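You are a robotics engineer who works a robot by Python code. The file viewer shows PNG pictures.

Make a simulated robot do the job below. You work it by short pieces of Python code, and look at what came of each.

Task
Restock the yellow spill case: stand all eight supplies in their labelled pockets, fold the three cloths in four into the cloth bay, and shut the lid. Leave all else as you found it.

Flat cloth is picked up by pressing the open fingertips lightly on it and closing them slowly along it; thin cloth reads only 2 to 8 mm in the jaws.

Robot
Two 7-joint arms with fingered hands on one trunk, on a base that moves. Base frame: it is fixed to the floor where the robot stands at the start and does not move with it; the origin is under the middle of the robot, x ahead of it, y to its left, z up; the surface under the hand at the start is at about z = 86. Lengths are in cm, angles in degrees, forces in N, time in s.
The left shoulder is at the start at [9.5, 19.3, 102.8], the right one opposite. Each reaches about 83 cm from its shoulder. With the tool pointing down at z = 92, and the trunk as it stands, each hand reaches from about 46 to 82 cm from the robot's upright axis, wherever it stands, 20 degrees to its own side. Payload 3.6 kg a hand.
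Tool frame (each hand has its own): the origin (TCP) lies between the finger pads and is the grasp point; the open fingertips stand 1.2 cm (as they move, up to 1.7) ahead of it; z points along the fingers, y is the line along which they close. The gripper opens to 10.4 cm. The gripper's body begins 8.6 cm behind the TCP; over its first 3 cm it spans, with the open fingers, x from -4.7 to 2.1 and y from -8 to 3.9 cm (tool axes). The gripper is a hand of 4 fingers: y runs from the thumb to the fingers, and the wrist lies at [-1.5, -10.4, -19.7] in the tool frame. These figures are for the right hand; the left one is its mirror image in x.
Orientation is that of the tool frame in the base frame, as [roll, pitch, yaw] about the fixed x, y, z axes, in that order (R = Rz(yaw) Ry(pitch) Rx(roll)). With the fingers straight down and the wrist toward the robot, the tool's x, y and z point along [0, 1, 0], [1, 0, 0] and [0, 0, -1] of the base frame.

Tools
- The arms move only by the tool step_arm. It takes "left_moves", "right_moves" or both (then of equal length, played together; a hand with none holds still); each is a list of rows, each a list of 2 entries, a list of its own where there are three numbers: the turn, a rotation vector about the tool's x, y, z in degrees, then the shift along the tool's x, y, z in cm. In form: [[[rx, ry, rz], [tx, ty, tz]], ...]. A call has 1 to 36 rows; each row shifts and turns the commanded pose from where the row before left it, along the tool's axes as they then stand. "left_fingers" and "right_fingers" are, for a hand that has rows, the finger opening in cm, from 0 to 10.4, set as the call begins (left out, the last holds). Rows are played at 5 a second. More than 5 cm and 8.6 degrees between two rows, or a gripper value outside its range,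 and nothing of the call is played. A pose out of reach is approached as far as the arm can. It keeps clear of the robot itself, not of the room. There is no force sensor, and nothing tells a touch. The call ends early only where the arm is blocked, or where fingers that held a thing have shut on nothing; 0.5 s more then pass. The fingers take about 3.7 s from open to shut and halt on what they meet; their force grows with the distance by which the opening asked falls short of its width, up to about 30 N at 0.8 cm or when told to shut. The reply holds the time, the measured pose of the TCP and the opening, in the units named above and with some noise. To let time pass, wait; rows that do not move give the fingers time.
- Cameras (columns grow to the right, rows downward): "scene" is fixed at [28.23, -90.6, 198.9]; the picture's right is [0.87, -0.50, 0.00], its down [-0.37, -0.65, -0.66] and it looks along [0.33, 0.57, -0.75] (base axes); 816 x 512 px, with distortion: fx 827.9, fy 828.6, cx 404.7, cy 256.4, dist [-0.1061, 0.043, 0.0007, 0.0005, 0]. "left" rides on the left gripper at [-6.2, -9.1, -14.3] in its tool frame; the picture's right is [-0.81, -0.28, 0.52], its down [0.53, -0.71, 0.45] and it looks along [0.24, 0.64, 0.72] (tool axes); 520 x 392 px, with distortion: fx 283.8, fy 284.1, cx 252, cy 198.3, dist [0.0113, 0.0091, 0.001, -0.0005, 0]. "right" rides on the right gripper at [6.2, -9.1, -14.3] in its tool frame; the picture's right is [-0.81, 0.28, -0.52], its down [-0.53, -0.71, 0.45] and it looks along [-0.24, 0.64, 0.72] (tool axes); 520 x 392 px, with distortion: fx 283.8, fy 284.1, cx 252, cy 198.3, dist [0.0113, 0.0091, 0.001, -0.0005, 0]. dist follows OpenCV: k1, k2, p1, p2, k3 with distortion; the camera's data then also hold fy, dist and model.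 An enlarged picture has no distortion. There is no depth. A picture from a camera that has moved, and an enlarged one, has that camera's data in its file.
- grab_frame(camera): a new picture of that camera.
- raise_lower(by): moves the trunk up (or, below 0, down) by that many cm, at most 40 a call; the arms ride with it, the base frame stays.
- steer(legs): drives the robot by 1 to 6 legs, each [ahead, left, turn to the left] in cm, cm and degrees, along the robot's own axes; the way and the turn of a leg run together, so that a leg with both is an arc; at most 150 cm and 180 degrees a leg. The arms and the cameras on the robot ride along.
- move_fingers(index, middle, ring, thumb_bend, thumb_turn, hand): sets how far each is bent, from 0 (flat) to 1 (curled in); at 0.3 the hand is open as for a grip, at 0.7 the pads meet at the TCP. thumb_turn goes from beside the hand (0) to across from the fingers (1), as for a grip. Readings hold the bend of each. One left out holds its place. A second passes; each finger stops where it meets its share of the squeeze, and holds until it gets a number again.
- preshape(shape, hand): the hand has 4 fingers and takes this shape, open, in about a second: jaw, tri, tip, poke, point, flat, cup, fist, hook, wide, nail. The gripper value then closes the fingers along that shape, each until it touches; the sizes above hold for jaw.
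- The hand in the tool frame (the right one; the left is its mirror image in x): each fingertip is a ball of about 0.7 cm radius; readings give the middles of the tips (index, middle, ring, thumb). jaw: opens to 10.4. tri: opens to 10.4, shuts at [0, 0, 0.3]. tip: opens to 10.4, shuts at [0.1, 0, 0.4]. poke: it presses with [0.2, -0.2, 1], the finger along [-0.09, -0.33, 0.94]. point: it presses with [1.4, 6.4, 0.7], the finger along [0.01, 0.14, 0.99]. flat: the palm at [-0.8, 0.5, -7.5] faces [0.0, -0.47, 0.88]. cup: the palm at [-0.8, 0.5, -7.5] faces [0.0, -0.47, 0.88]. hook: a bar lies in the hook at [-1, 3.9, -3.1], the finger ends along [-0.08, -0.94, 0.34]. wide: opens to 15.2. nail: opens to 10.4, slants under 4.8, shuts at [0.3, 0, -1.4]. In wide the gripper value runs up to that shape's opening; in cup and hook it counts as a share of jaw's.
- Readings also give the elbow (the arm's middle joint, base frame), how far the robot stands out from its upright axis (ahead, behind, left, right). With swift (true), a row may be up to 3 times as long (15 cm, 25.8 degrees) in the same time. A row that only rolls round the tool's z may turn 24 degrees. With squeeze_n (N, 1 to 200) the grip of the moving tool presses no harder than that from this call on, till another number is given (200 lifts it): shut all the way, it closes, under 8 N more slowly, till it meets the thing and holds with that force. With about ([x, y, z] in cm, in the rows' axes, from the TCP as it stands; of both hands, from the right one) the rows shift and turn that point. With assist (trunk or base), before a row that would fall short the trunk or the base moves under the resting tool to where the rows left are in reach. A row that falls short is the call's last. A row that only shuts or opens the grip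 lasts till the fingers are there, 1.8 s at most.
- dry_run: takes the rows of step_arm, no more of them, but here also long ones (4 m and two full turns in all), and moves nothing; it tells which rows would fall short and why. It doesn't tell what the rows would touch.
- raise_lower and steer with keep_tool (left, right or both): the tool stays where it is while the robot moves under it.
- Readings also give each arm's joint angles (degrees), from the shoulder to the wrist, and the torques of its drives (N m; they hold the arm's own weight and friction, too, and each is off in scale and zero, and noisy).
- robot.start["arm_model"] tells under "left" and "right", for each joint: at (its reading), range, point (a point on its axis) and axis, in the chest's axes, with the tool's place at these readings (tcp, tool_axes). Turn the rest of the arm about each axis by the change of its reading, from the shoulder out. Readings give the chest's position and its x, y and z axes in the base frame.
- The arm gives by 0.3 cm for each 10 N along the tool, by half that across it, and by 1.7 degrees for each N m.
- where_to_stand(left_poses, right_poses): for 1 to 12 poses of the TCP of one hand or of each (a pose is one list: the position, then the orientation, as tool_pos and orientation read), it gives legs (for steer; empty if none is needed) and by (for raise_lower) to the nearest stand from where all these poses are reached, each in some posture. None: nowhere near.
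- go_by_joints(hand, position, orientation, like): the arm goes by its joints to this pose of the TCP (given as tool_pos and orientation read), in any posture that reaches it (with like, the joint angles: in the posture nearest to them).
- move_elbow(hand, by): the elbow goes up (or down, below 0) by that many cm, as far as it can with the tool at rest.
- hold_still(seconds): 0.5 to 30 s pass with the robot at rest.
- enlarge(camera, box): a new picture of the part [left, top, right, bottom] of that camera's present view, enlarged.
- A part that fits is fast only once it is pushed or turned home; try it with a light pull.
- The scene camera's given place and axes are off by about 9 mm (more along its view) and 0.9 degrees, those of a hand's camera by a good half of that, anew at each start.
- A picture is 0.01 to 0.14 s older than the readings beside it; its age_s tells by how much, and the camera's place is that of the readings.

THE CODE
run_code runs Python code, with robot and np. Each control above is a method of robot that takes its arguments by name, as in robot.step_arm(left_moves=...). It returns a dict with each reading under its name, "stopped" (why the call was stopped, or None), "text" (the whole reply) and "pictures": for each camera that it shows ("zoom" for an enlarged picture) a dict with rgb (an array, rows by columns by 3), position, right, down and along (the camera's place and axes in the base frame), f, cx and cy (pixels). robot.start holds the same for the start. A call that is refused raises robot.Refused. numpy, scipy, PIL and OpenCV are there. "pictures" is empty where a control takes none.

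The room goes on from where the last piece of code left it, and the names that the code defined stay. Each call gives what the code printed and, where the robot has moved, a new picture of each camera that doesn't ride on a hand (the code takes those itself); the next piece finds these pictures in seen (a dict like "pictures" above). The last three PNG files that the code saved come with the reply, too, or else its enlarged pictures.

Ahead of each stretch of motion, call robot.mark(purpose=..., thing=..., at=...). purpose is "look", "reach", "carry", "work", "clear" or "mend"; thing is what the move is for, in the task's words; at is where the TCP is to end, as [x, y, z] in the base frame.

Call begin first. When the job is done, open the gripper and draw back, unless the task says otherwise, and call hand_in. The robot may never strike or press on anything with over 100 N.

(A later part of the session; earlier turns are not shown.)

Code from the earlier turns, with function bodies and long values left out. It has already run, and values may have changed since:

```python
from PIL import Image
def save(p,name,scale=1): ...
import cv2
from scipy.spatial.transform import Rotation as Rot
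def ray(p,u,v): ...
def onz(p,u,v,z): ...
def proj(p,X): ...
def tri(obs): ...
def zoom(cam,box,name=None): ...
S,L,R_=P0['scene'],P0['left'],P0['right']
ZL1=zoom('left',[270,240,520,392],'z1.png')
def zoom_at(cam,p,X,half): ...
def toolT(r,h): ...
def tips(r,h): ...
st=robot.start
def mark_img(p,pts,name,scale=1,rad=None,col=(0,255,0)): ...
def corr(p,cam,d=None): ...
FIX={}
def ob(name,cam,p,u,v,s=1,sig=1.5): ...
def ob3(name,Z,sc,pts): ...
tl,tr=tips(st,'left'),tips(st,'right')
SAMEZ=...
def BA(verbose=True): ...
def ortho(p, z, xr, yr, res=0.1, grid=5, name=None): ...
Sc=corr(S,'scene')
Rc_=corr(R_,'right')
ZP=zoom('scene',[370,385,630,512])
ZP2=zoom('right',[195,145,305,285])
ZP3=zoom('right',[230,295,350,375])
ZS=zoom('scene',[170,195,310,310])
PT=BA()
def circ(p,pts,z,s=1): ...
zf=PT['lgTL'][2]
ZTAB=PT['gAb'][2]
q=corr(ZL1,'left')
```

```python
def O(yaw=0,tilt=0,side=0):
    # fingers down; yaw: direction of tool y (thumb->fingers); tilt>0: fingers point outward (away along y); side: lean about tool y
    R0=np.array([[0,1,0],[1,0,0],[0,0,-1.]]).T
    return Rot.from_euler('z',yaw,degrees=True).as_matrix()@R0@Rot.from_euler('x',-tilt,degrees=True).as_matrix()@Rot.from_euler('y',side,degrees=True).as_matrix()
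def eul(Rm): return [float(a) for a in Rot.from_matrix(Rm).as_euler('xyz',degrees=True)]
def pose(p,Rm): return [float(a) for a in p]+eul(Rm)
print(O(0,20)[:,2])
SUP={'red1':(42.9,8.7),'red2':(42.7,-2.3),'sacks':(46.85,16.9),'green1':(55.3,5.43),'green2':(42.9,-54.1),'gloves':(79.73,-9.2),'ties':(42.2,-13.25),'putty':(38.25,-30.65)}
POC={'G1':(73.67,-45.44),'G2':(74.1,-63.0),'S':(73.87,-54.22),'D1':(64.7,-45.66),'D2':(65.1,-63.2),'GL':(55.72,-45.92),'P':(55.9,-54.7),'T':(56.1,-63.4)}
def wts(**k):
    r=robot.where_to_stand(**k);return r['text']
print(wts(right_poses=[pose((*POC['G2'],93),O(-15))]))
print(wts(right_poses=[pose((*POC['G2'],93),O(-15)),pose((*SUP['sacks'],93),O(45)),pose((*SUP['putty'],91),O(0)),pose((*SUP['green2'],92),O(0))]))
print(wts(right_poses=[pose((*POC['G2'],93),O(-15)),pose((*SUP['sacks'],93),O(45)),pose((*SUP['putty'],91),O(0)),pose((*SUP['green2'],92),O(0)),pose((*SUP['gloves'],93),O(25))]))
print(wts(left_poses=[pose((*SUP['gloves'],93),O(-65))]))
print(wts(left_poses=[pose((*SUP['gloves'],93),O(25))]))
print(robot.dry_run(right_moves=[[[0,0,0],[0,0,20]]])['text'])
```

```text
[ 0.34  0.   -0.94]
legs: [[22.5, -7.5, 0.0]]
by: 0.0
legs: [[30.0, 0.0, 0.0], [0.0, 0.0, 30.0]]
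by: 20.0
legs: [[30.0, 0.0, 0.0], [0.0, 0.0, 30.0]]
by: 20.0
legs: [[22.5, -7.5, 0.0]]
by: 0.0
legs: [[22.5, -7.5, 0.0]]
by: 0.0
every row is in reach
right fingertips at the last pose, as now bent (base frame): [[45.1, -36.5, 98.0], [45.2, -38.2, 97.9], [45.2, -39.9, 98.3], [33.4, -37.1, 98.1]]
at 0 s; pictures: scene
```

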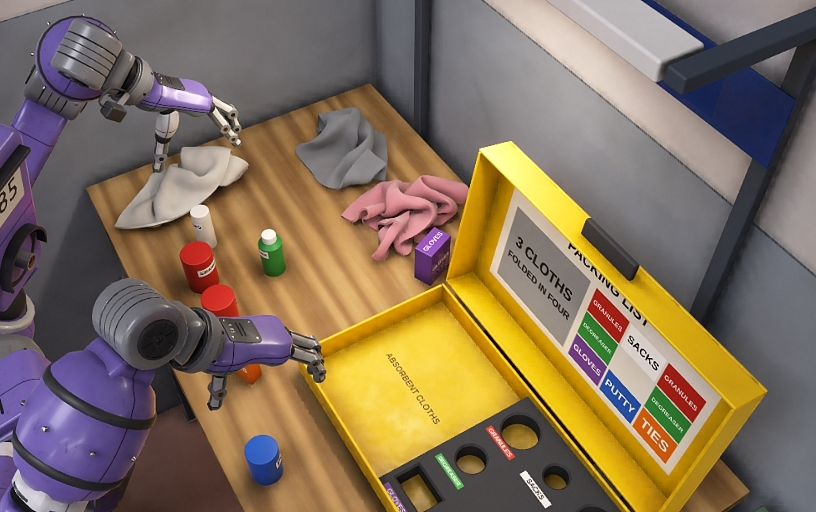

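```python
AM=robot.start['arm_model']
def rv(a,th):
    K=np.array([[0,-a[2],a[1]],[a[2],0,-a[0]],[-a[1],a[0],0]]);return np.eye(3)+np.sin(th)*K+(1-np.cos(th))*K@K
ARM={}
for h in('left','right'):
    m=AM[h];ax=np.array(m['axis']);ax/=np.linalg.norm(ax,axis=1)[:,None]
    ARM[h]=dict(at=np.array(m['at']),rg=np.array(m['range']),pt=np.array(m['point']),ax=ax,tcp=np.array(m['tcp']),R=np.array(m['tool_axes']).T)
def fk(h,q):
    m=ARM[h];Rm=np.eye(3);t=np.zeros(3);P=[];A=[]
    for i in range(7):
        P.append(Rm@m['pt'][i]+t);A.append(Rm@m['ax'][i])
        Ri=rv(m['ax'][i],np.radians(q[i]-m['at'][i]));ti=m['pt'][i]-Ri@m['pt'][i]
        t=Rm@ti+t;Rm=Rm@Ri
    return Rm@m['tcp']+t,Rm@m['R'],np.array(P),np.array(A)
def chest(r): return np.array(r['chest position'],float),np.array(r['chest axes'],float).T
def ik(h,p,Rm,ch,q0,it=60,margin=3):
    cp,cR=ch;p=cR.T@(np.array(p)-cp);Rm=cR.T@Rm;q=np.array(q0,float);rg=ARM[h]['rg']
    lo,hi=rg[:,0]+margin,rg[:,1]-margin;mid=rg.mean(1);half=(hi-lo)/2
    for k in range(it):
        x,Rx,P,A=fk(h,q)
        e=np.r_[p-x,20*Rot.from_matrix(Rm@Rx.T).as_rotvec()]
        J=np.r_[np.cross(A,x-P).T,20*A.T]
        W=np.ones(7)
        for _ in range(2):
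            Jw=J*W;Ji=Jw.T@np.linalg.inv(Jw@Jw.T+2*np.eye(6))
            dq=W*(Ji@e)
            g=-((q-mid)/half)**5*0.15
            if k<it-10: dq+=W*((np.eye(7)-Ji@Jw)@g)
            dq=np.degrees(dq);bad=((q+dq<lo)&(dq<0)&(q<=lo+.01))|((q+dq>hi)&(dq>0)&(q>=hi-.01))
            if not bad.any():break
            W[bad]=0
        dq*=min(1,15/max(1e-9,np.abs(dq).max()));q=np.clip(q+dq,lo,hi)
    x,Rx,P,A=fk(h,q);err=np.linalg.norm(np.r_[p-x,20*Rot.from_matrix(Rm@Rx.T).as_rotvec()])
    return q,err,cp+P@cR.T
CH0=chest(st)
def chmove(ch,dx=0,dy=0,dz=0,yaw=0):
    Rz=Rot.from_euler('z',yaw,degrees=True).as_matrix();return Rz@ch[0]+[dx,dy,dz],Rz@ch[1]
def nat(h,p,ch):
    sh=ch[0]+ch[1]@ARM[h]['pt'][1];return np.degrees(np.arctan2(p[1]-sh[1],p[0]-sh[0]))
for dy,dz in[(-25,0),(-25,12),(-25,20)]:
    ch=chmove(CH0,0,dy,dz);print('---',dy,dz)
    for n,xy in list(SUP.items())+list(POC.items()):
        s=n.ljust(7)
        for h in('right','left'):
            y=nat(h,xy,ch)
            q,e,P=ik(h,(*xy,93),O(y),ch,ARM[h]['at'])
            s+=' | %s yaw %4.0f err %4.1f q %s elb %s'%(h[0],y,e,np.round(q).astype(int),np.round(P[3]).astype(int))
        print(s)
```

```text
--- -25 0
red1    | r yaw   58 err 28.6 q [ -33  144   81  119 -110   37 -114] elb [ 35 -60 112] | l yaw   23 err  0.0 q [116  88 -56 136  72 -94  68] elb [ 13  25 104]
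red2    | r yaw   52 err 17.2 q [ -30  144   78  124 -107   38 -116] elb [ 34 -60 113] | l yaw    6 err  0.4 q [128  73 -66 141  75 -95  70] elb [ 21  23 104]
sacks   | r yaw   59 err 37.6 q [ -38  144   83  113 -113   36 -113] elb [ 36 -60 110] | l yaw   31 err  0.0 q [114  89 -58 121  68 -89  60] elb [ 13  25 104]
green1  | r yaw   47 err 28.3 q [ -37  144   80  107 -110   38 -118] elb [ 35 -60 110] | l yaw   14 err  0.0 q [124  68 -68 113  66 -88  55] elb [ 24  22 103]
green2  | r yaw  -16 err  0.0 q [  39  115   10  139 -100   67 -104] elb [ 12 -72 117] | l yaw  -55 err  0.0 q [134 -14 -79  81  71 -73  43] elb [ 39 -16 107]
gloves  | r yaw   27 err 26.8 q [ -47  144   87   81 -118   39 -129] elb [ 36 -60 106] | l yaw   -3 err  0.3 q [134   3 -65  11  64 -64   4] elb [ 40  -6 108]
ties    | r yaw   43 err  9.1 q [ -28  144   82  127 -104   54 -113] elb [ 34 -60 114] | l yaw  -13 err  0.3 q [133  55 -72 141  76 -91  71] elb [ 29  18 106]
putty   | r yaw   25 err  1.3 q [  -8  136   71  141  -93   62 -105] elb [ 27 -64 119] | l yaw  -41 err  0.0 q [135  25 -75 133  74 -84  69] elb [ 39   5 108]
G1      | r yaw   -1 err  1.7 q [ -47  144   98   67 -110   69 -145] elb [ 36 -60 106] | l yaw  -32 err  4.0 q [135 -20 -90  20  88 -52  12] elb [ 37 -19 107]
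G2      | r yaw  -16 err  0.0 q [ -34  143   64   45  -84   58 -155] elb [ 35 -61 111] | l yaw  -42 err 13.9 q [129 -20 -85  32  70 -38  24] elb [ 38 -19 104]
S       | r yaw   -9 err  0.0 q [ -34  144   70   57  -91   59 -148] elb [ 35 -60 111] | l yaw  -37 err  8.4 q [131 -20 -83  28  75 -46  18] elb [ 38 -19 106]
D1      | r yaw   -1 err  0.0 q [ -21  137   60   92  -96   58 -127] elb [ 31 -64 115] | l yaw  -36 err  0.0 q [132 -16 -74  39  70 -68  20] elb [ 38 -17 107]
D2      | r yaw  -19 err  0.0 q [ -13  128   45   81  -91   56 -134] elb [ 27 -68 115] | l yaw  -46 err 10.6 q [131 -20 -84  40  72 -46  27] elb [ 38 -19 105]
GL      | r yaw   -2 err  0.0 q [  -7  128   50  115  -99   60 -115] elb [ 25 -67 117] | l yaw  -41 err  0.0 q [131  -5 -76  73  68 -74  37] elb [ 40 -11 106]
P       | r yaw  -13 err  0.0 q [   3  123   37  112  -99   59 -116] elb [ 21 -70 117] | l yaw  -47 err  0.7 q [140 -20 -90  50  86 -60  28] elb [ 37 -19 109]
T       | r yaw  -22 err  0.0 q [  11  119   25  105  -97   58 -120] elb [ 19 -71 116] | l yaw  -51 err  8.2 q [133 -20 -83  49  73 -53  31] elb [ 38 -19 107]
--- -25 12
red1    | r yaw   58 err 27.9 q [ -50  144   79  120 -125   37 -121] elb [ 36 -60 116] | l yaw   23 err  0.0 q [102  92 -71 140  50 -76  78] elb [ 12  26 115]
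red2    | r yaw   52 err 16.6 q [ -50  144   77  126 -128   38 -119] elb [ 36 -60 116] | l yaw    6 err  1.8 q [109  75 -75 141  54 -81  73] elb [ 20  24 112]
sacks   | r yaw   59 err 37.2 q [ -63  144   96  114 -123   46 -128] elb [ 36 -60 111] | l yaw   31 err  0.0 q [103  92 -71 124  53 -71  71] elb [ 11  26 115]
green1  | r yaw   47 err 29.8 q [ -63  144   98  106 -126   51 -128] elb [ 36 -60 111] | l yaw   14 err  0.0 q [108  70 -73 116  52 -74  62] elb [ 22  23 112]
green2  | r yaw  -16 err  0.8 q [  73   83  -38  141 -129   82 -107] elb [ 15 -75 112] | l yaw  -55 err  0.0 q [118 -13 -86  84  55 -68  45] elb [ 39 -16 110]
gloves  | r yaw   27 err 28.0 q [ -63  144  101   81 -130   41 -135] elb [ 36 -60 111] | l yaw   -3 err  0.0 q [120   9 -68  23  62 -56  12] elb [ 41  -4 113]
ties    | r yaw   43 err  9.0 q [ -63  144   95  129 -127   67 -120] elb [ 36 -60 111] | l yaw  -13 err  1.7 q [115  56 -82 141  53 -83  72] elb [ 29  19 111]
putty   | r yaw   25 err  2.9 q [ -31  140   63  141 -121   62  -95] elb [ 34 -62 124] | l yaw  -41 err  0.0 q [119  26 -88 136  49 -81  71] elb [ 39   5 111]
G1      | r yaw   -1 err  0.8 q [ -56  144   90   68 -115   56 -139] elb [ 36 -60 114] | l yaw  -32 err  3.7 q [123 -20 -90  21  78 -44  14] elb [ 38 -19 113]
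G2      | r yaw  -16 err  0.0 q [ -42  142   56   50  -85   43 -148] elb [ 35 -62 118] | l yaw  -42 err 14.1 q [121 -20 -99  33  71 -28  31] elb [ 38 -19 112]
S       | r yaw   -9 err  0.0 q [ -41  144   58   61  -92   44 -140] elb [ 36 -61 119] | l yaw  -37 err  8.3 q [119 -20 -85  28  66 -38  20] elb [ 38 -19 111]
D1      | r yaw   -1 err  0.0 q [ -31  137   53   95 -110   46 -114] elb [ 33 -64 123] | l yaw  -36 err  0.0 q [119 -14 -79  44  61 -59  24] elb [ 39 -16 112]
D2      | r yaw  -19 err  0.0 q [ -23  129   37   84 -101   40 -120] elb [ 29 -67 124] | l yaw  -46 err 10.4 q [ 123  -20 -100   41   73  -35   33] elb [ 38 -19 113]
GL      | r yaw   -2 err  0.0 q [ -21  128   45  118 -121   52  -99] elb [ 28 -67 124] | l yaw  -41 err  0.0 q [117  -3 -82  76  55 -67  41] elb [ 40 -10 110]
P       | r yaw  -13 err  0.0 q [ -12  122   33  115 -120   49 -100] elb [ 25 -70 125] | l yaw  -47 err  0.4 q [123 -20 -90  52  69 -55  31] elb [ 38 -19 113]
T       | r yaw  -22 err  0.0 q [  -4  118   22  108 -116   46 -103] elb [ 22 -71 125] | l yaw  -51 err  7.9 q [ 126  -20 -101   51   74  -41   37] elb [ 38 -19 114]
--- -25 20
red1    | r yaw   58 err 27.5 q [ -63  144   83  125 -159   25 -127] elb [ 36 -60 118] | l yaw   23 err  0.0 q [ 91  88 -78 136  34 -68  86] elb [ 13  25 121]
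red2    | r yaw   52 err 22.6 q [ -63  144   93  126 -144   41 -137] elb [ 36 -60 119] | l yaw    6 err  0.4 q [ 93  74 -79 141  32 -75  80] elb [ 19  23 117]
sacks   | r yaw   59 err 34.9 q [ -63  144   84  123 -161   19 -124] elb [ 36 -60 118] | l yaw   31 err  0.0 q [ 94  89 -77 121  41 -61  80] elb [ 13  25 122]
green1  | r yaw   47 err 27.3 q [ -55  144   80  114 -151   22 -120] elb [ 36 -60 122] | l yaw   14 err  0.0 q [ 99  68 -76 113  42 -66  67] elb [ 22  22 117]
green2  | r yaw  -16 err  0.0 q [  50   78  -33  139 -148   76 -103] elb [ 14 -74 116] | l yaw  -55 err  0.0 q [105 -13 -88  81  44 -65  43] elb [ 37 -16 112]
gloves  | r yaw   27 err 29.9 q [ -63  144   96   78 -129   37 -135] elb [ 36 -60 119] | l yaw   -3 err  0.4 q [115   4 -69  11  64 -45   6] elb [ 40  -6 118]
ties    | r yaw   43 err  7.8 q [ -63  144   78  130 -146   51 -113] elb [ 36 -60 118] | l yaw  -13 err  0.3 q [ 97  57 -84 141  31 -79  73] elb [ 27  19 114]
putty   | r yaw   25 err  1.6 q [ -46  141   56  141 -147   65  -85] elb [ 35 -62 125] | l yaw  -41 err  0.0 q [103  27 -91 133  33 -79  66] elb [ 36   6 111]
G1      | r yaw   -1 err  7.3 q [ -63  144   97   67 -125   51 -138] elb [ 36 -60 119] | l yaw  -32 err  4.4 q [114 -20 -90  20  72 -37  15] elb [ 37 -19 117]
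G2      | r yaw  -16 err  0.0 q [ -52  144   57   45  -86   36 -147] elb [ 36 -61 122] | l yaw  -42 err 15.0 q [113 -20 -99  31  61 -25  33] elb [ 37 -19 116]
S       | r yaw   -9 err  0.0 q [ -55  144   71   56 -105   41 -138] elb [ 36 -60 121] | l yaw  -37 err  9.1 q [110 -20 -81  27  55 -33  21] elb [ 37 -19 115]
D1      | r yaw   -1 err  0.0 q [ -40  140   50   92 -122   40 -105] elb [ 35 -63 127] | l yaw  -36 err  0.0 q [111 -16 -80  38  56 -52  22] elb [ 38 -17 115]
D2      | r yaw  -19 err  0.0 q [ -33  132   35   81 -110   32 -109] elb [ 31 -66 128] | l yaw  -46 err 11.2 q [113 -20 -95  38  59 -32  32] elb [ 37 -19 116]
GL      | r yaw   -2 err  0.0 q [ -34  130   45  115 -136   48  -89] elb [ 31 -67 128] | l yaw  -41 err  0.0 q [107  -4 -83  73  47 -62  40] elb [ 39 -11 113]
P       | r yaw  -13 err  0.0 q [ -27  123   36  112 -134   46  -89] elb [ 27 -69 129] | l yaw  -47 err  0.8 q [112 -20 -90  49  58 -50  31] elb [ 37 -19 116]
T       | r yaw  -22 err  0.0 q [ -21  119   27  105 -130   41  -92] elb [ 24 -71 129] | l yaw  -51 err  8.7 q [105 -20 -80  48  45 -46  28] elb [ 36 -19 113]
at 0 s; pictures: none, as the robot has not moved
```

```python
a=zoom('scene',[0,180,300,512]);im=np.clip((a['rgb']/255.)**0.55*255,0,255).astype(np.uint8);Image.fromarray(im).resize((1632,1020),Image.LANCZOS).save('z1.png')
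for z in (0,10,20,30,40,60,80): print(z,onz(Sc,194,418,z),onz(Sc,150,415,z),onz(Sc,178,385,z))
b=zoom('scene',[120,330,256,450]);im=np.clip((b['rgb']/255.)**0.5*255,0,255).astype(np.uint8);Image.fromarray(im).save('z2.png')
c=zoom('scene',[516,0,816,512]);save(c,'z3.png',1.5)
```

```text
0 [34.64 39.57  0.  ] [24.09 46.45  0.  ] [34.36 52.05  0.  ]
10 [34.3  33.02 10.  ] [24.28 39.56 10.  ] [34.03 44.87 10.  ]
20 [33.96 26.47 20.  ] [24.47 32.66 20.  ] [33.71 37.7  20.  ]
30 [33.62 19.92 30.  ] [24.66 25.77 30.  ] [33.38 30.52 30.  ]
40 [33.28 13.37 40.  ] [24.85 18.87 40.  ] [33.06 23.35 40.  ]
60 [32.6   0.27 60.  ] [25.23  5.08 60.  ] [32.4  9.  60. ]
80 [ 31.92 -12.83  80.  ] [25.61 -8.71 80.  ] [31.75 -5.36 80.  ]
at 0 s; pictures: z1.png, z2.png, z3.png
```

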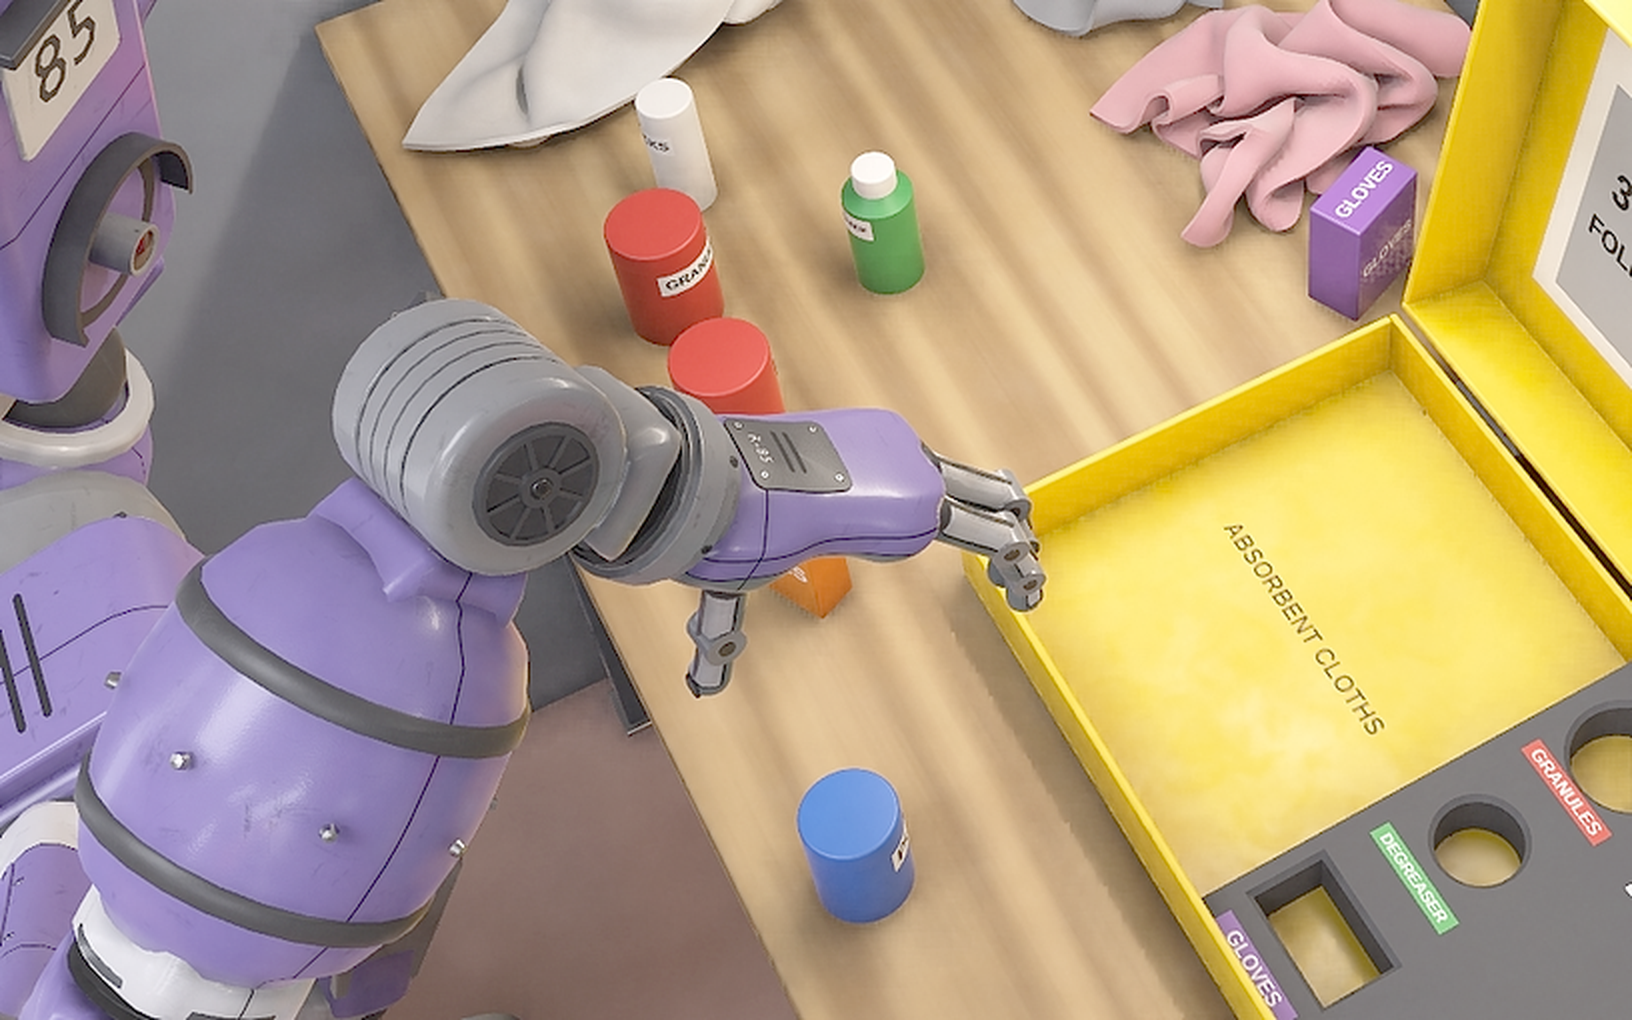

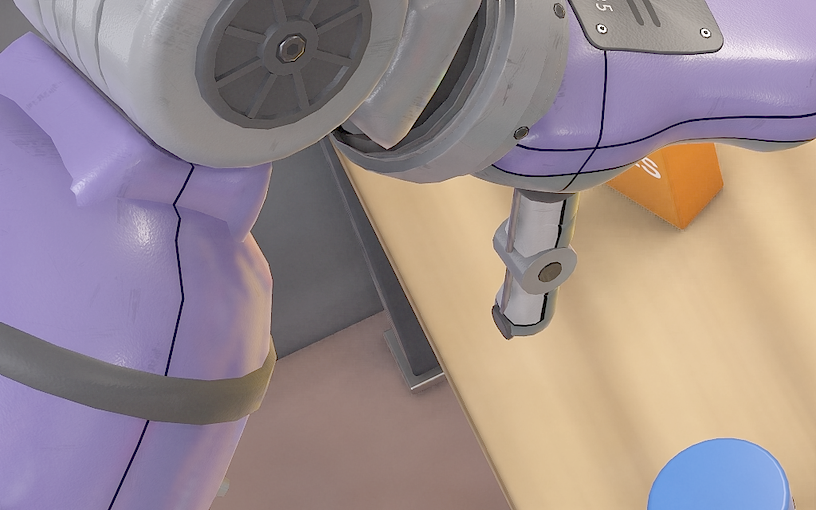

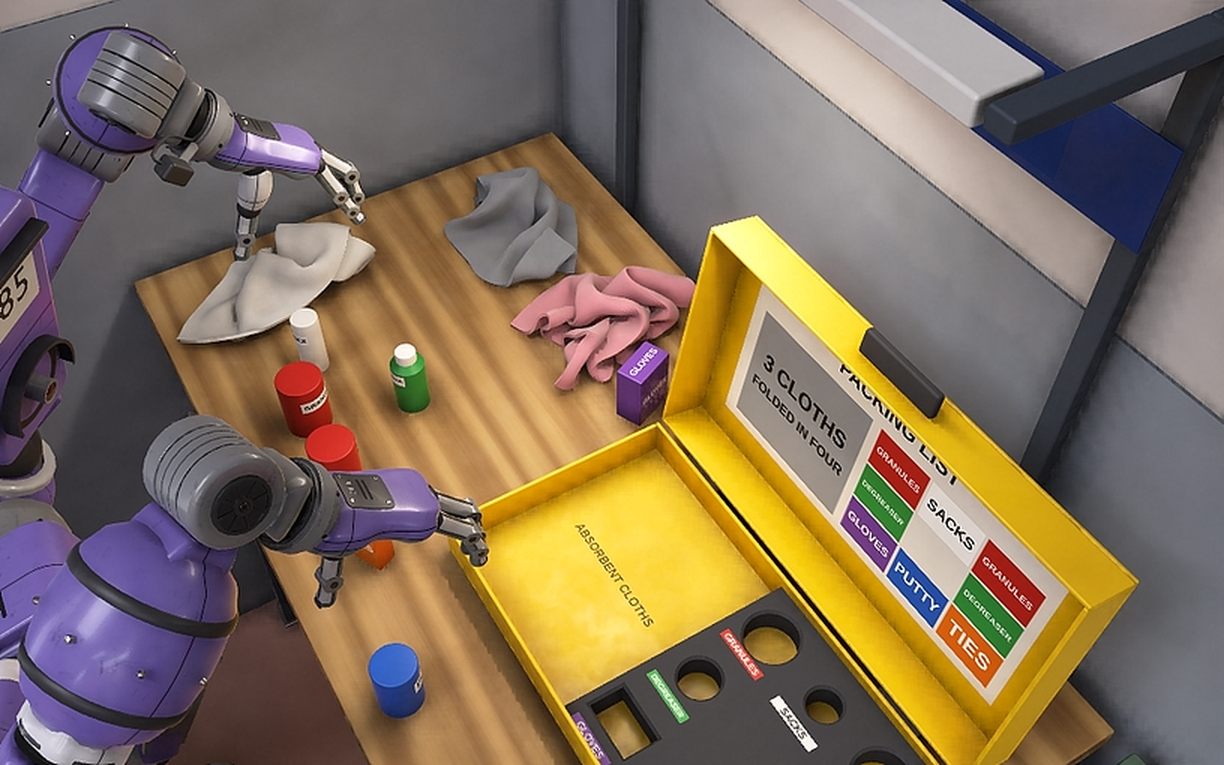

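```python
def ik_all(h,p,Rm,ch,step=6):
    # analytic-ish: multi-start
    out=[];rg=ARM[h]['rg'];rs=np.random.RandomState(0)
    for k in range(24):
        q0=rs.uniform(rg[:,0]+10,rg[:,1]-10)
        q,e,P=ik(h,p,Rm,ch,q0,it=40)
        if e<0.1 and not any(np.abs(q-o[0]).max()<25 for o in out): out.append((q,P[3]))
    return out
for h,p in(('left',(60,19,93)),('right',(60,-19,93))):
    for q,el in ik_all(h,p,O(0),CH0): print(h,np.round(q),np.round(el))
for yy in (0,):
    for n,uv in [('emblem',(57,262)),('waist',(35,315)),('hip',(55,365))]:
        o,d=ray(Sc,*uv);print(n,o+d*(yy-o[1])/d[1])
```

```text
left [-14. 134.  56. 105.  83. -58.  60.] [ 29.  40. 116.]
left [ -12.  135.   52.  105.  -96.   56. -120.] [ 28.  40. 117.]
left [ 125.   50.  -70.  105. -116.   86. -128.] [ 32.  41. 103.]
left [110.  43. -48. 105.  55. -98.  45.] [33. 39. 98.]
right [-14. 134.  56. 105.  83. -58.  60.] [ 29. -40. 116.]
right [ -12.  135.   52.  105.  -96.   56. -120.] [ 28. -40. 117.]
right [ 125.   50.  -70.  105. -116.   86. -128.] [ 32. -41. 103.]
right [110.  43. -48. 105.  55. -98.  45.] [ 33. -39.  98.]
emblem [ 22.21   0.   111.95]
waist [ 16.13   0.   103.41]
hip [15.15  0.   90.96]
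at 0 s; pictures: none, as the robot has not moved
```

```python
def brief(r):
    print('t',r['time'],'stopped',r['stopped'],'base',r['robot x, y, heading'])
    for h in('left','right'):
        print(h,r[h+'_tool_pos'],r[h+'_orientation'],'w',r[h+'_grip_width'],r[h+'_shape'],'q',r[h+'_joint angles'],'elb',r[h+'_elbow'])
robot.mark(purpose='reach',thing='granules',at=[42.7,-2.3,92.3])
r=robot.raise_lower(by=15,keep_tool='both');RD=r
print(r['text'])
```

```text
time: 2.7
left_tool_pos: [46.03, 1.93, 120.67]
left_orientation: [-179.9, 0.1, 90.1]
left_grip_width: 10.36
left_shape: jaw
left_bend: [0.3, 0.3, 0.3, 0.3, 0.97]
left_fingertips: [[-0.6, 5.79, 0.35], [1.04, 5.89, 0.42], [2.79, 6.02, 0.05], [0.0, -5.96, 0.27]]
left_joint angles: [143.1, 26.1, -73.7, 107.7, 83.2, -103.7, 79.4]
left_joint torques: [12.51, 0.79, 5.46, -1.6, -0.5, 0.05, -0.31]
left_elbow: [33.1, 30.5, 130.4]
right_tool_pos: [39.36, -37.13, 118.17]
right_orientation: [-179.9, 0.0, 90.0]
right_grip_width: 10.36
right_shape: jaw
right_bend: [0.3, 0.3, 0.3, 0.3, 0.97]
right_fingertips: [[0.63, 5.79, 0.26], [-1.1, 5.92, 0.44], [-2.78, 5.94, 0.01], [0.02, -5.88, 0.22]]
right_joint angles: [56.0, 97.0, 10.7, 118.1, -83.1, 88.4, -150.8]
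right_joint torques: [4.8, 9.78, 6.02, -2.86, -0.24, -0.72, -0.07]
right_elbow: [7.5, -50.2, 122.3]
trunk travel left (down, up): [-40.6, 13.0]
robot x, y, heading: [-0.02, 0.06, -0.1]
stands out: [54.0, 26.0, 37.0, 57.0]
chest position: [5.18, -0.0, 118.1]
chest axes: [[0.8842, 0.0, -0.4672], [0.0, 1.0, 0.0], [0.4672, 0.0, 0.8842]]
at 3 s; pictures: scene
```

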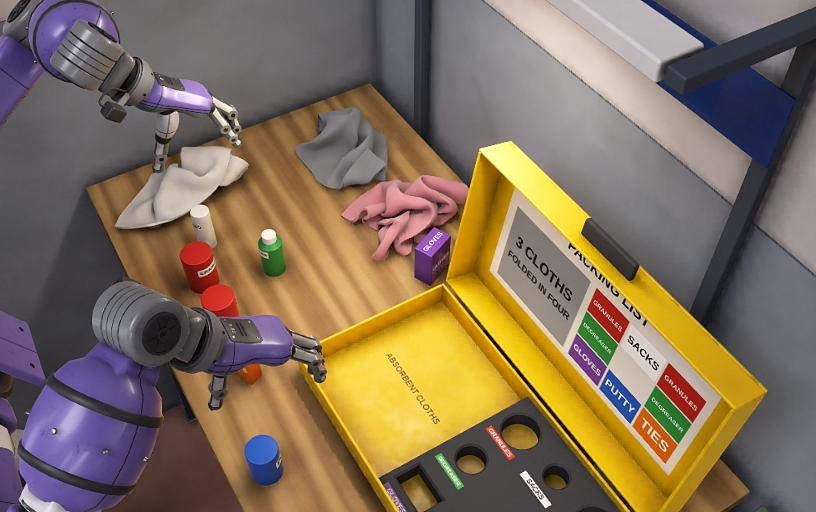

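```python
from scipy.spatial.transform import Slerp
def cur(h): return toolT(RD,h)
def rows_from(p0,R0,path):
    rows=[];p,Rm=np.array(p0,float),R0
    for p1,R1 in path:
        rows.append([[float(a) for a in np.degrees(Rot.from_matrix(Rm.T@R1).as_rotvec())],[float(a) for a in Rm.T@(np.array(p1)-p)]])
        p,Rm=np.array(p1,float),R1
    return rows
def dry(h,way,base=None,show=True):
    p0,R0=cur(h)
    if base is not None:
        b=RD['robot x, y, heading'];Rz=Rot.from_euler('z',b[2]-base[2],degrees=True).as_matrix()
        way=[(Rz@(np.array(p)-[base[0],base[1],0])+[b[0],b[1],0],Rz@Rm) for p,Rm in way]
    r=robot.dry_run(**{h+'_moves':rows_from(p0,R0,way)})
    t=r['text'].split('\n'+h+' fingertips')[0]
    if show: print(h,t)
    return t
def qmargin(h,q):
    rg=ARM[h]['rg'];return float(np.min(np.minimum(q-rg[:,0],rg[:,1]-q)))
SEEDS=[np.array(s,float) for s in ([100,45,-60,100,50,-80,45],[100,45,-60,100,-120,80,-130],[20,110,20,100,-100,60,-120])]
def best(h,p,yaws,ch,seeds=SEEDS):
    o=None
    for y in yaws:
        for s in seeds:
            q,e,P=ik(h,p,O(y),ch,s,it=35)
            if e<0.15:
                m=qmargin(h,q)
                if o is None or m>o[0]: o=(round(m),round(y),np.round(q).astype(int),np.round(P[3]).astype(int))
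    return o
CH1=chest(RD)
for B in [(6,-40,-12),(7,-44,-15),(6,-35,-5)]:
    ch=chmove(CH1,B[0],B[1],0,B[2]);print('---',B)
    for h,names in(('left',['red1','red2','sacks','green1','gloves','G1','S','G2','D1','GL']),('right',['ties','putty','green2','G2','D2','P','T'])):
        for n in names:
            xy={**SUP,**POC}[n];y=nat(h,xy,ch)
            ys={'gloves':[25],'GL':[-88.5],'ties':[27],'T':[1.5]}.get(n,[y])
            print(h,n,best(h,(*xy,93),ys,ch,SEEDS[:1] if h=='left' else SEEDS[1:]))
```

```text
--- (6, -40, -12)
left red1 (14, 50, array([ 79, 126, -80, 130,  48, -53,  94]), array([ 11,   6, 127]))
left red2 None
left sacks (28, 53, array([ 77, 119, -77, 109,  59, -46,  80]), array([ 14,   7, 126]))
left green1 (30, 36, array([ 74, 106, -64, 114,  55, -55,  77]), array([ 20,   8, 122]))
left gloves (45, 25, array([ 96,  51, -60,  64,  45, -70,  49]), array([ 42,  -5, 111]))
left G1 (46, -22, array([100,  26, -68,  75,  49, -69,  37]), array([ 47, -18, 109]))
left S (34, -29, array([103,  11, -69,  59,  50, -65,  30]), array([ 47, -26, 110]))
left G2 (12, -35, array([108, -11, -68,  25,  57, -55,  13]), array([ 44, -37, 113]))
left D1 (40, -26, array([ 97,  34, -71, 100,  47, -75,  50]), array([ 45, -13, 109]))
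left GL (42, -88, array([ 94,  40, -66, 102,  87, -67, -21]), array([ 44, -10, 108]))
right ties None
right putty (16, 45, array([ 113,    6,  -96,  128, -132,   73, -109]), array([ 39, -67, 114]))
right green2 None
right G2 (29, -2, array([ 114,   20,  -92,   59, -113,   54, -143]), array([ 37, -74, 115]))
right D2 (40, -3, array([ 112,   36,  -89,   91, -124,   63, -126]), array([ 32, -82, 114]))
right P (29, 7, array([ 109,   38,  -88,  115, -130,   71, -116]), array([ 31, -82, 113]))
right T (30, 2, array([ 106,   49,  -83,  114, -128,   68, -123]), array([ 26, -86, 113]))
--- (7, -44, -15)
left red1 (16, 56, array([ 81, 131, -86, 124,  51, -49,  92]), array([ 11,   1, 128]))
left red2 None
left sacks (24, 57, array([ 77, 123, -83, 103,  63, -41,  78]), array([ 16,   2, 127]))
left green1 (33, 42, array([ 75, 113, -70, 111,  57, -50,  78]), array([ 20,   3, 124]))
left gloves (47, 25, array([ 93,  61, -57,  67,  49, -68,  46]), array([ 41,  -6, 111]))
left G1 (44, -18, array([ 97,  37, -67,  87,  48, -71,  43]), array([ 47, -18, 109]))
left S (46, -26, array([100,  24, -68,  75,  49, -69,  37]), array([ 49, -25, 109]))
left G2 (32, -33, array([103,   9, -69,  56,  51, -64,  28]), array([ 49, -33, 110]))
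left D1 (34, -22, array([ 95,  45, -69, 110,  47, -77,  55]), array([ 46, -13, 109]))
left GL (34, -88, array([ 90,  52, -63, 110,  89, -65, -23]), array([ 44, -10, 108]))
right ties None
right putty (19, 49, array([ 114,   -4,  -97,  121, -131,   70, -111]), array([ 40, -67, 115]))
right green2 (3, 17, array([ 107,   37,  -90,  141, -136,   81, -106]), array([ 30, -87, 112]))
right G2 (29, 1, array([ 115,   14,  -93,   59, -112,   54, -143]), array([ 37, -77, 115]))
right D2 (40, 1, array([ 113,   29,  -91,   91, -124,   62, -126]), array([ 33, -84, 115]))
right P (31, 12, array([ 111,   29,  -91,  113, -130,   70, -116]), array([ 33, -84, 114]))
right T (29, 2, array([ 109,   41,  -87,  115, -130,   71, -117]), array([ 28, -88, 113]))
--- (6, -35, -5)
left red1 (8, 42, array([ 75, 115, -69, 136,  46, -59,  92]), array([ 10,  14, 125]))
left red2 None
left sacks (27, 46, array([ 74, 110, -67, 117,  54, -54,  80]), array([ 12,  14, 124]))
left green1 (26, 28, array([ 76,  91, -58, 118,  51, -66,  71]), array([ 20,  14, 117]))
left gloves (43, 25, array([101,  35, -63,  58,  41, -72,  52]), array([ 42,  -3, 110]))
left G1 (29, -26, array([103,   6, -70,  57,  51, -64,  29]), array([ 45, -19, 110]))
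left S (7, -33, array([109, -16, -69,  21,  59, -54,  11]), array([ 42, -30, 114]))
left G2 None
left D1 (39, -30, array([100,  16, -73,  86,  48, -72,  43]), array([ 45, -13, 109]))
left GL (44, -88, array([ 98,  21, -70,  90,  84, -67, -22]), array([ 44, -10, 108]))
right ties (8, 27, array([ 120,  -15,  -99,  102, -128,   79,  -88]), array([ 42, -47, 118]))
right putty (4, 42, array([ 110,   22,  -95,  140, -136,   79, -106]), array([ 40, -66, 113]))
right green2 None
right G2 (33, -7, array([ 112,   36,  -89,   67, -117,   57, -139]), array([ 36, -73, 115]))
right D2 (38, -9, array([ 107,   52,  -83,   97, -126,   66, -125]), array([ 31, -79, 113]))
right P (23, 0, array([ 103,   54,  -82,  121, -132,   74, -115]), array([ 29, -80, 112]))
right T (27, 2, array([  97,   66,  -74,  117, -126,   65, -131]), array([ 23, -83, 113]))
at 3 s; pictures: none, as the robot has not moved
```

```python
CMD={h:cur(h) for h in('left','right')}
def dense(p0,R0,way,blend=4.0):
    P=[np.array(p0,float)]+[np.array(w[0],float) for w in way];Rs=[R0]+[w[1] for w in way]
    n=len(P);seg=[max(np.linalg.norm(P[i+1]-P[i]),0.55*np.degrees(Rot.from_matrix(Rs[i].T@Rs[i+1]).magnitude()),1e-3) for i in range(n-1)]
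    s=np.r_[0,np.cumsum(seg)];sl=Slerp(s,Rot.from_matrix(np.array(Rs)));P=np.array(P)
    lin=lambda t:np.array([np.interp(t,s,P[:,k]) for k in range(3)])
    T=np.linspace(0,s[-1],max(60,int(s[-1]*8)));X=np.array([lin(t) for t in T])
    for i in range(1,n-1):
        b=min(blend,seg[i-1]*0.5,seg[i]*0.5);m=(T>s[i]-b)&(T<s[i]+b)
        u=((T[m]-s[i]+b)/(2*b))[:,None];X[m]=(1-u)**2*lin(s[i]-b)+2*u*(1-u)*P[i]+u*u*lin(s[i]+b)
    RR=sl(np.clip(T,0,s[-1]))
    ds=np.maximum(np.linalg.norm(np.diff(X,axis=0),axis=1),0.55*np.degrees((RR[:-1].inv()*RR[1:]).magnitude()))+1e-9
    return np.r_[0,np.cumsum(ds)],X,RR
def prof(n):
    w=np.ones(n)
    if n>=4: w[0]=w[-1]=0.4
    if n>=7: w[0]=w[-1]=0.3;w[1]=w[-2]=0.7
    return np.cumsum(w)/w.sum(),w.max()/w.sum()
def sample(D,n):
    s,X,RR=D;t=np.clip(prof(n)[0]*s[-1],0,s[-1]);sl=Slerp(s,RR)
    return [(np.array([np.interp(a,s,X[:,k]) for k in range(3)]),sl(a).as_matrix()) for a in t]
def plan(ways,v=4.2,blend=4.0,nmin=1):
    D={h:dense(*CMD[h],w,blend) for h,w in ways.items()};Lm=max(d[0][-1] for d in D.values());n=nmin
    while prof(n)[1]*Lm>v: n+=1
    return {h:sample(d,n) for h,d in D.items()}
def play(paths,fing={},quiet=False,**kw):
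    global RD
    n=len(next(iter(paths.values())))
    for i in range(0,n,36):
        a={}
        for h,pa in paths.items():
            a[h+'_moves']=rows_from(*CMD[h],pa[i:i+36])
            if h in fing and i==0: a[h+'_fingers']=float(fing[h])
        RD=robot.step_arm(**a,**kw)
        for h,pa in paths.items(): CMD[h]=pa[i:i+36][-1]
        if RD['stopped']:
            print('STOPPED',RD['stopped']);print(RD['text'].split('time:')[0])
            for h in paths: CMD[h]=cur(h)
            break
    if not quiet:
        for h in paths:
            p,Rm=cur(h);print(h,'at',p,'err',p-CMD[h][0],'ang %.1f'%np.degrees(Rot.from_matrix(Rm.T@CMD[h][1]).magnitude()),'w',RD[h+'_grip_width'],'q',np.round(RD[h+'_joint angles']).astype(int),'elb',RD[h+'_elbow'])
        pre=RD['text'].split('time:')[0].strip()
        if pre and not RD['stopped']: print('NOTE',pre)
    return RD
def check(paths):
    ok=True;a={}
    for h,pa in paths.items():
        k=int(np.ceil(len(pa)/36));pp=pa[k-1::k]
        if len(pa)%k: pp=pp+[pa[-1]]
        a[h+'_moves']=rows_from(*CMD[h],pp[:36])
    t=robot.dry_run(**a)['text']
    if not t.startswith('every row'): print('DRY:',t);ok=False
    return ok
def go(left=None,right=None,fing={},v=4.2,blend=4.0,nmin=1,force=False,**kw):
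    ways={h:w for h,w in(('left',left),('right',right)) if w is not None}
    paths=plan(ways,v,blend,nmin)
    if not check(paths) and not force: raise RuntimeError('dry run failed')
    return play(paths,fing,**kw)
def grip(fing,n=1,**kw):
    return play({h:[CMD[h]]*n for h in fing},fing,**kw)
def shot(cam,name=None,scale=2):
    p=robot.grab_frame(camera=cam)['pictures'][cam]
    if name: save(p,name,scale)
    return p
def shape(s,h):
    global RD
    RD=robot.preshape(shape=s,hand=h);print(h,s,RD[h+'_grip_width'],RD[h+'_fingertips'],RD[h+'_bend'])
pu=np.array(SUP['putty'])
dry('right',[((*pu,101),O(-35)),((*pu,91.6),O(-35)),((*pu,101),O(-35)),((*POC['P'],101),O(-40)),((*POC['P'],92),O(-40))])
robot.mark(purpose='reach',thing='putty',at=[38.25,-30.65,91.5])
shape('tri','right')
go(right=[((*pu,102),O(-35))],fing={'right':8})
print(RD['right_fingertips'])
R1=shot('right','z1.png')
```

```text
right right hand would fall short: row 1, 2, 3 (row 1: joint 4 at its end (1 is at the shoulder); short by 3.0 cm and 6.0 degrees; another posture of the arm reaches the last pose; with assist the robot looks for a place from which the rows are in reach)
right tri 10.21 [[0.96, 5.77, 0.32], [-0.89, 5.93, 0.35], [-2.58, -0.66, -5.12], [0.02, -5.88, 0.22]] [0.31, 0.3, 0.93, 0.3, 0.97]
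DRY: right hand would fall short: row 5, 6 (row 5: joint 4 at its end (1 is at the shoulder); short by 0.8 cm and 2.0 degrees; the last pose is in reach with the trunk moved by 5.0 cm; with assist the robot looks for a place from which the rows are in reach)
right fingertips at the last pose, as now bent (base frame): [[43.5, -33.2, 101.8], [42.6, -34.8, 101.7], [36.2, -32.3, 107.3], [33.4, -27.3, 101.9]]
Traceback (most recent call last):
  File "code18", line 74, in <module>
    go(right=[((*pu,102),O(-35))],fing={'right':8})
    ~~^^^^^^^^^^^^^^^^^^^^^^^^^^^^^^^^^^^^^^^^^^^^^
  File "code18", line 59, in go
    if not check(paths) and not force: raise RuntimeError('dry run failed')
                                       ^^^^^^^^^^^^^^^^^^^^^^^^^^^^^^^^^^^^
RuntimeError: dry run failed
at 4 s; pictures: scene
```

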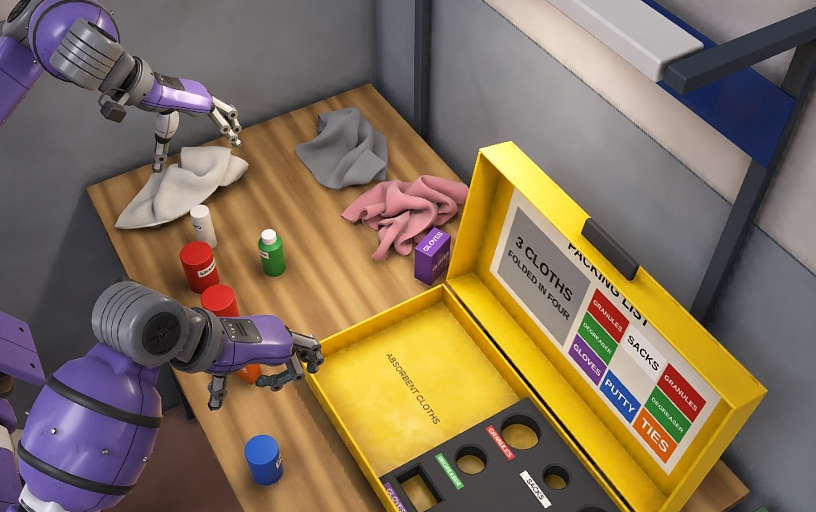

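```python
for y in(-50,-60,-70):
    print(y);dry('right',[((*pu,101),O(y)),((*pu,91.5),O(y)),((*pu,101),O(y)),((*POC['P'],101),O(y)),((*POC['P'],92),O(y))])
```

```text
-50
right right hand would fall short: row 2, 3 (row 2: joint 4 at its end (1 is at the shoulder); short by 8.3 cm and 0.0 degrees; another posture of the arm reaches the last pose; with assist the robot looks for a place from which the rows are in reach)
-60
right every row is in reach
-70
right every row is in reach
at 4 s; pictures: scene
```

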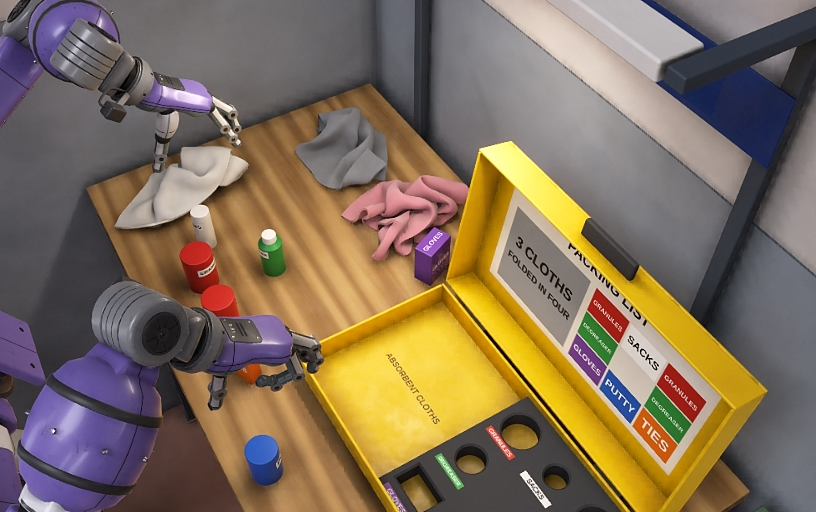

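```python
robot.mark(purpose='reach',thing='putty',at=[38.25,-30.65,91.5])
go(right=[((*pu,101),O(-65))],fing={'right':8})
print(RD['right_fingertips'])
R1=shot('right','z1.png')
mark_img(corr(R1,'right'),[(*pu,92.2)]+list(tips(RD,'right')),'z2.png',2,0.7)
```

```text
right at [ 38.25 -30.65 101.  ] err [0. 0. 0.] ang 0.2 w 7.99 q [   3  130   23  140 -100   84  -44] elb [18.2, -42.6, 134.9]
[[0.89, 4.71, 0.35], [-0.9, 4.7, 0.32], [-2.48, -0.75, -5.49], [0.07, -4.77, 0.34]]
at 6 s; pictures: scene, z1.png, z2.png
```

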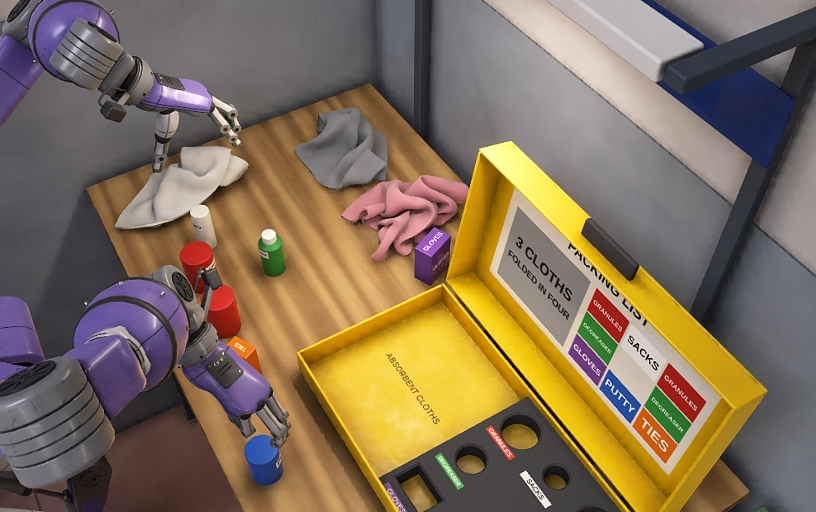

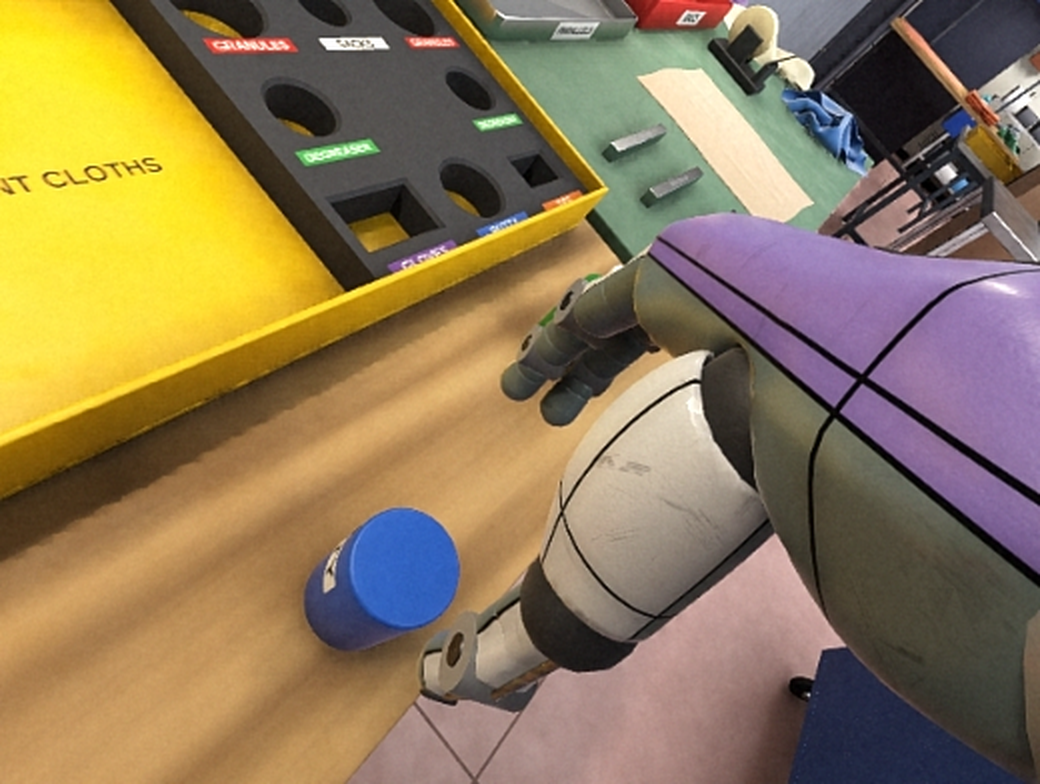

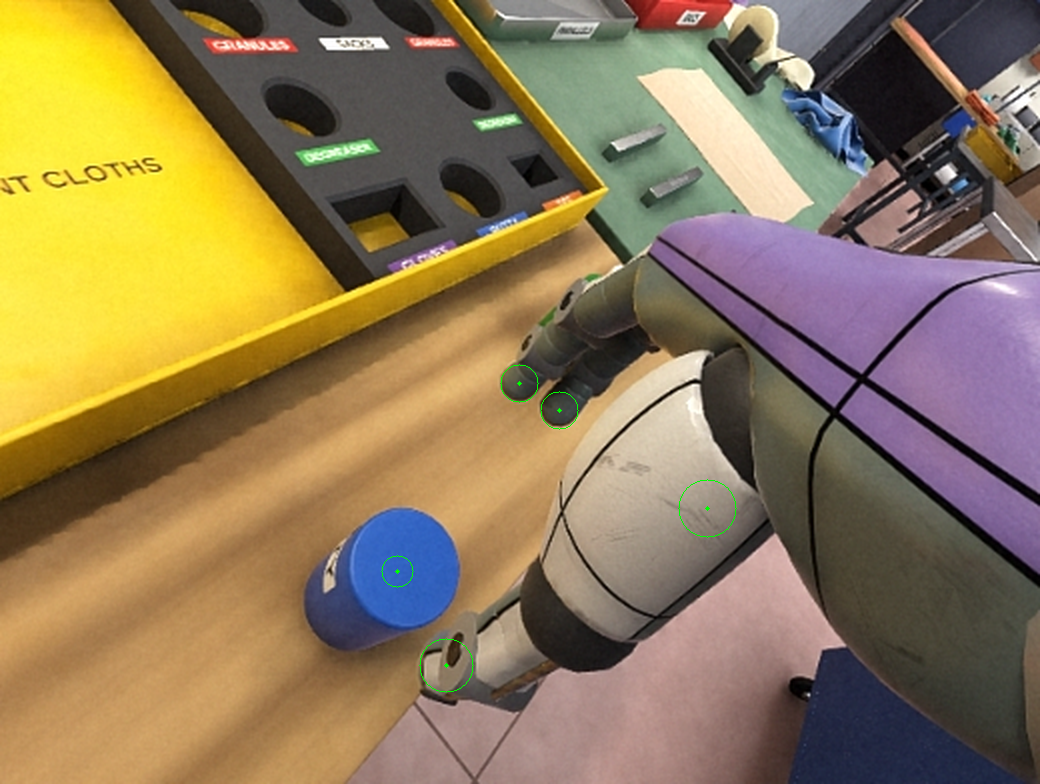

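```python
q=corr(R1,'right')
print('caster',onz(q,400,344,3))
for z in (15,30,50,70,85): print(z,onz(q,411,325,z),onz(q,397,391,z),onz(q,423,323,z))
ZA=zoom('right',[80,0,320,160]);save(ZA,'z1.png',3)
ZB=zoom('right',[140,235,250,335]);save(ZB,'z2.png',2)
a=zoom('right',[370,280,520,392]);Image.fromarray(np.clip((a['rgb']/255.)**0.6*255,0,255).astype(np.uint8)).resize((1040,784)).save('z3.png')
```

```text
caster [ -67.87 -146.3     3.  ]
15 [ -59.42 -149.46   15.  ] [ -61.81 -111.43   15.  ] [ -66.61 -159.16   15.  ]
30 [ -44.5  -130.05   30.  ] [-46.53 -97.73  30.  ] [ -50.61 -138.29   30.  ]
50 [ -24.61 -104.17   50.  ] [-26.16 -79.46  50.  ] [ -29.28 -110.47   50.  ]
70 [ -4.72 -78.28  70.  ] [ -5.79 -61.19  70.  ] [ -7.95 -82.64  70.  ]
85 [ 10.2  -58.87  85.  ] [  9.49 -47.49  85.  ] [  8.05 -61.77  85.  ]
at 6 s; pictures: z1.png, z2.png, z3.png
```

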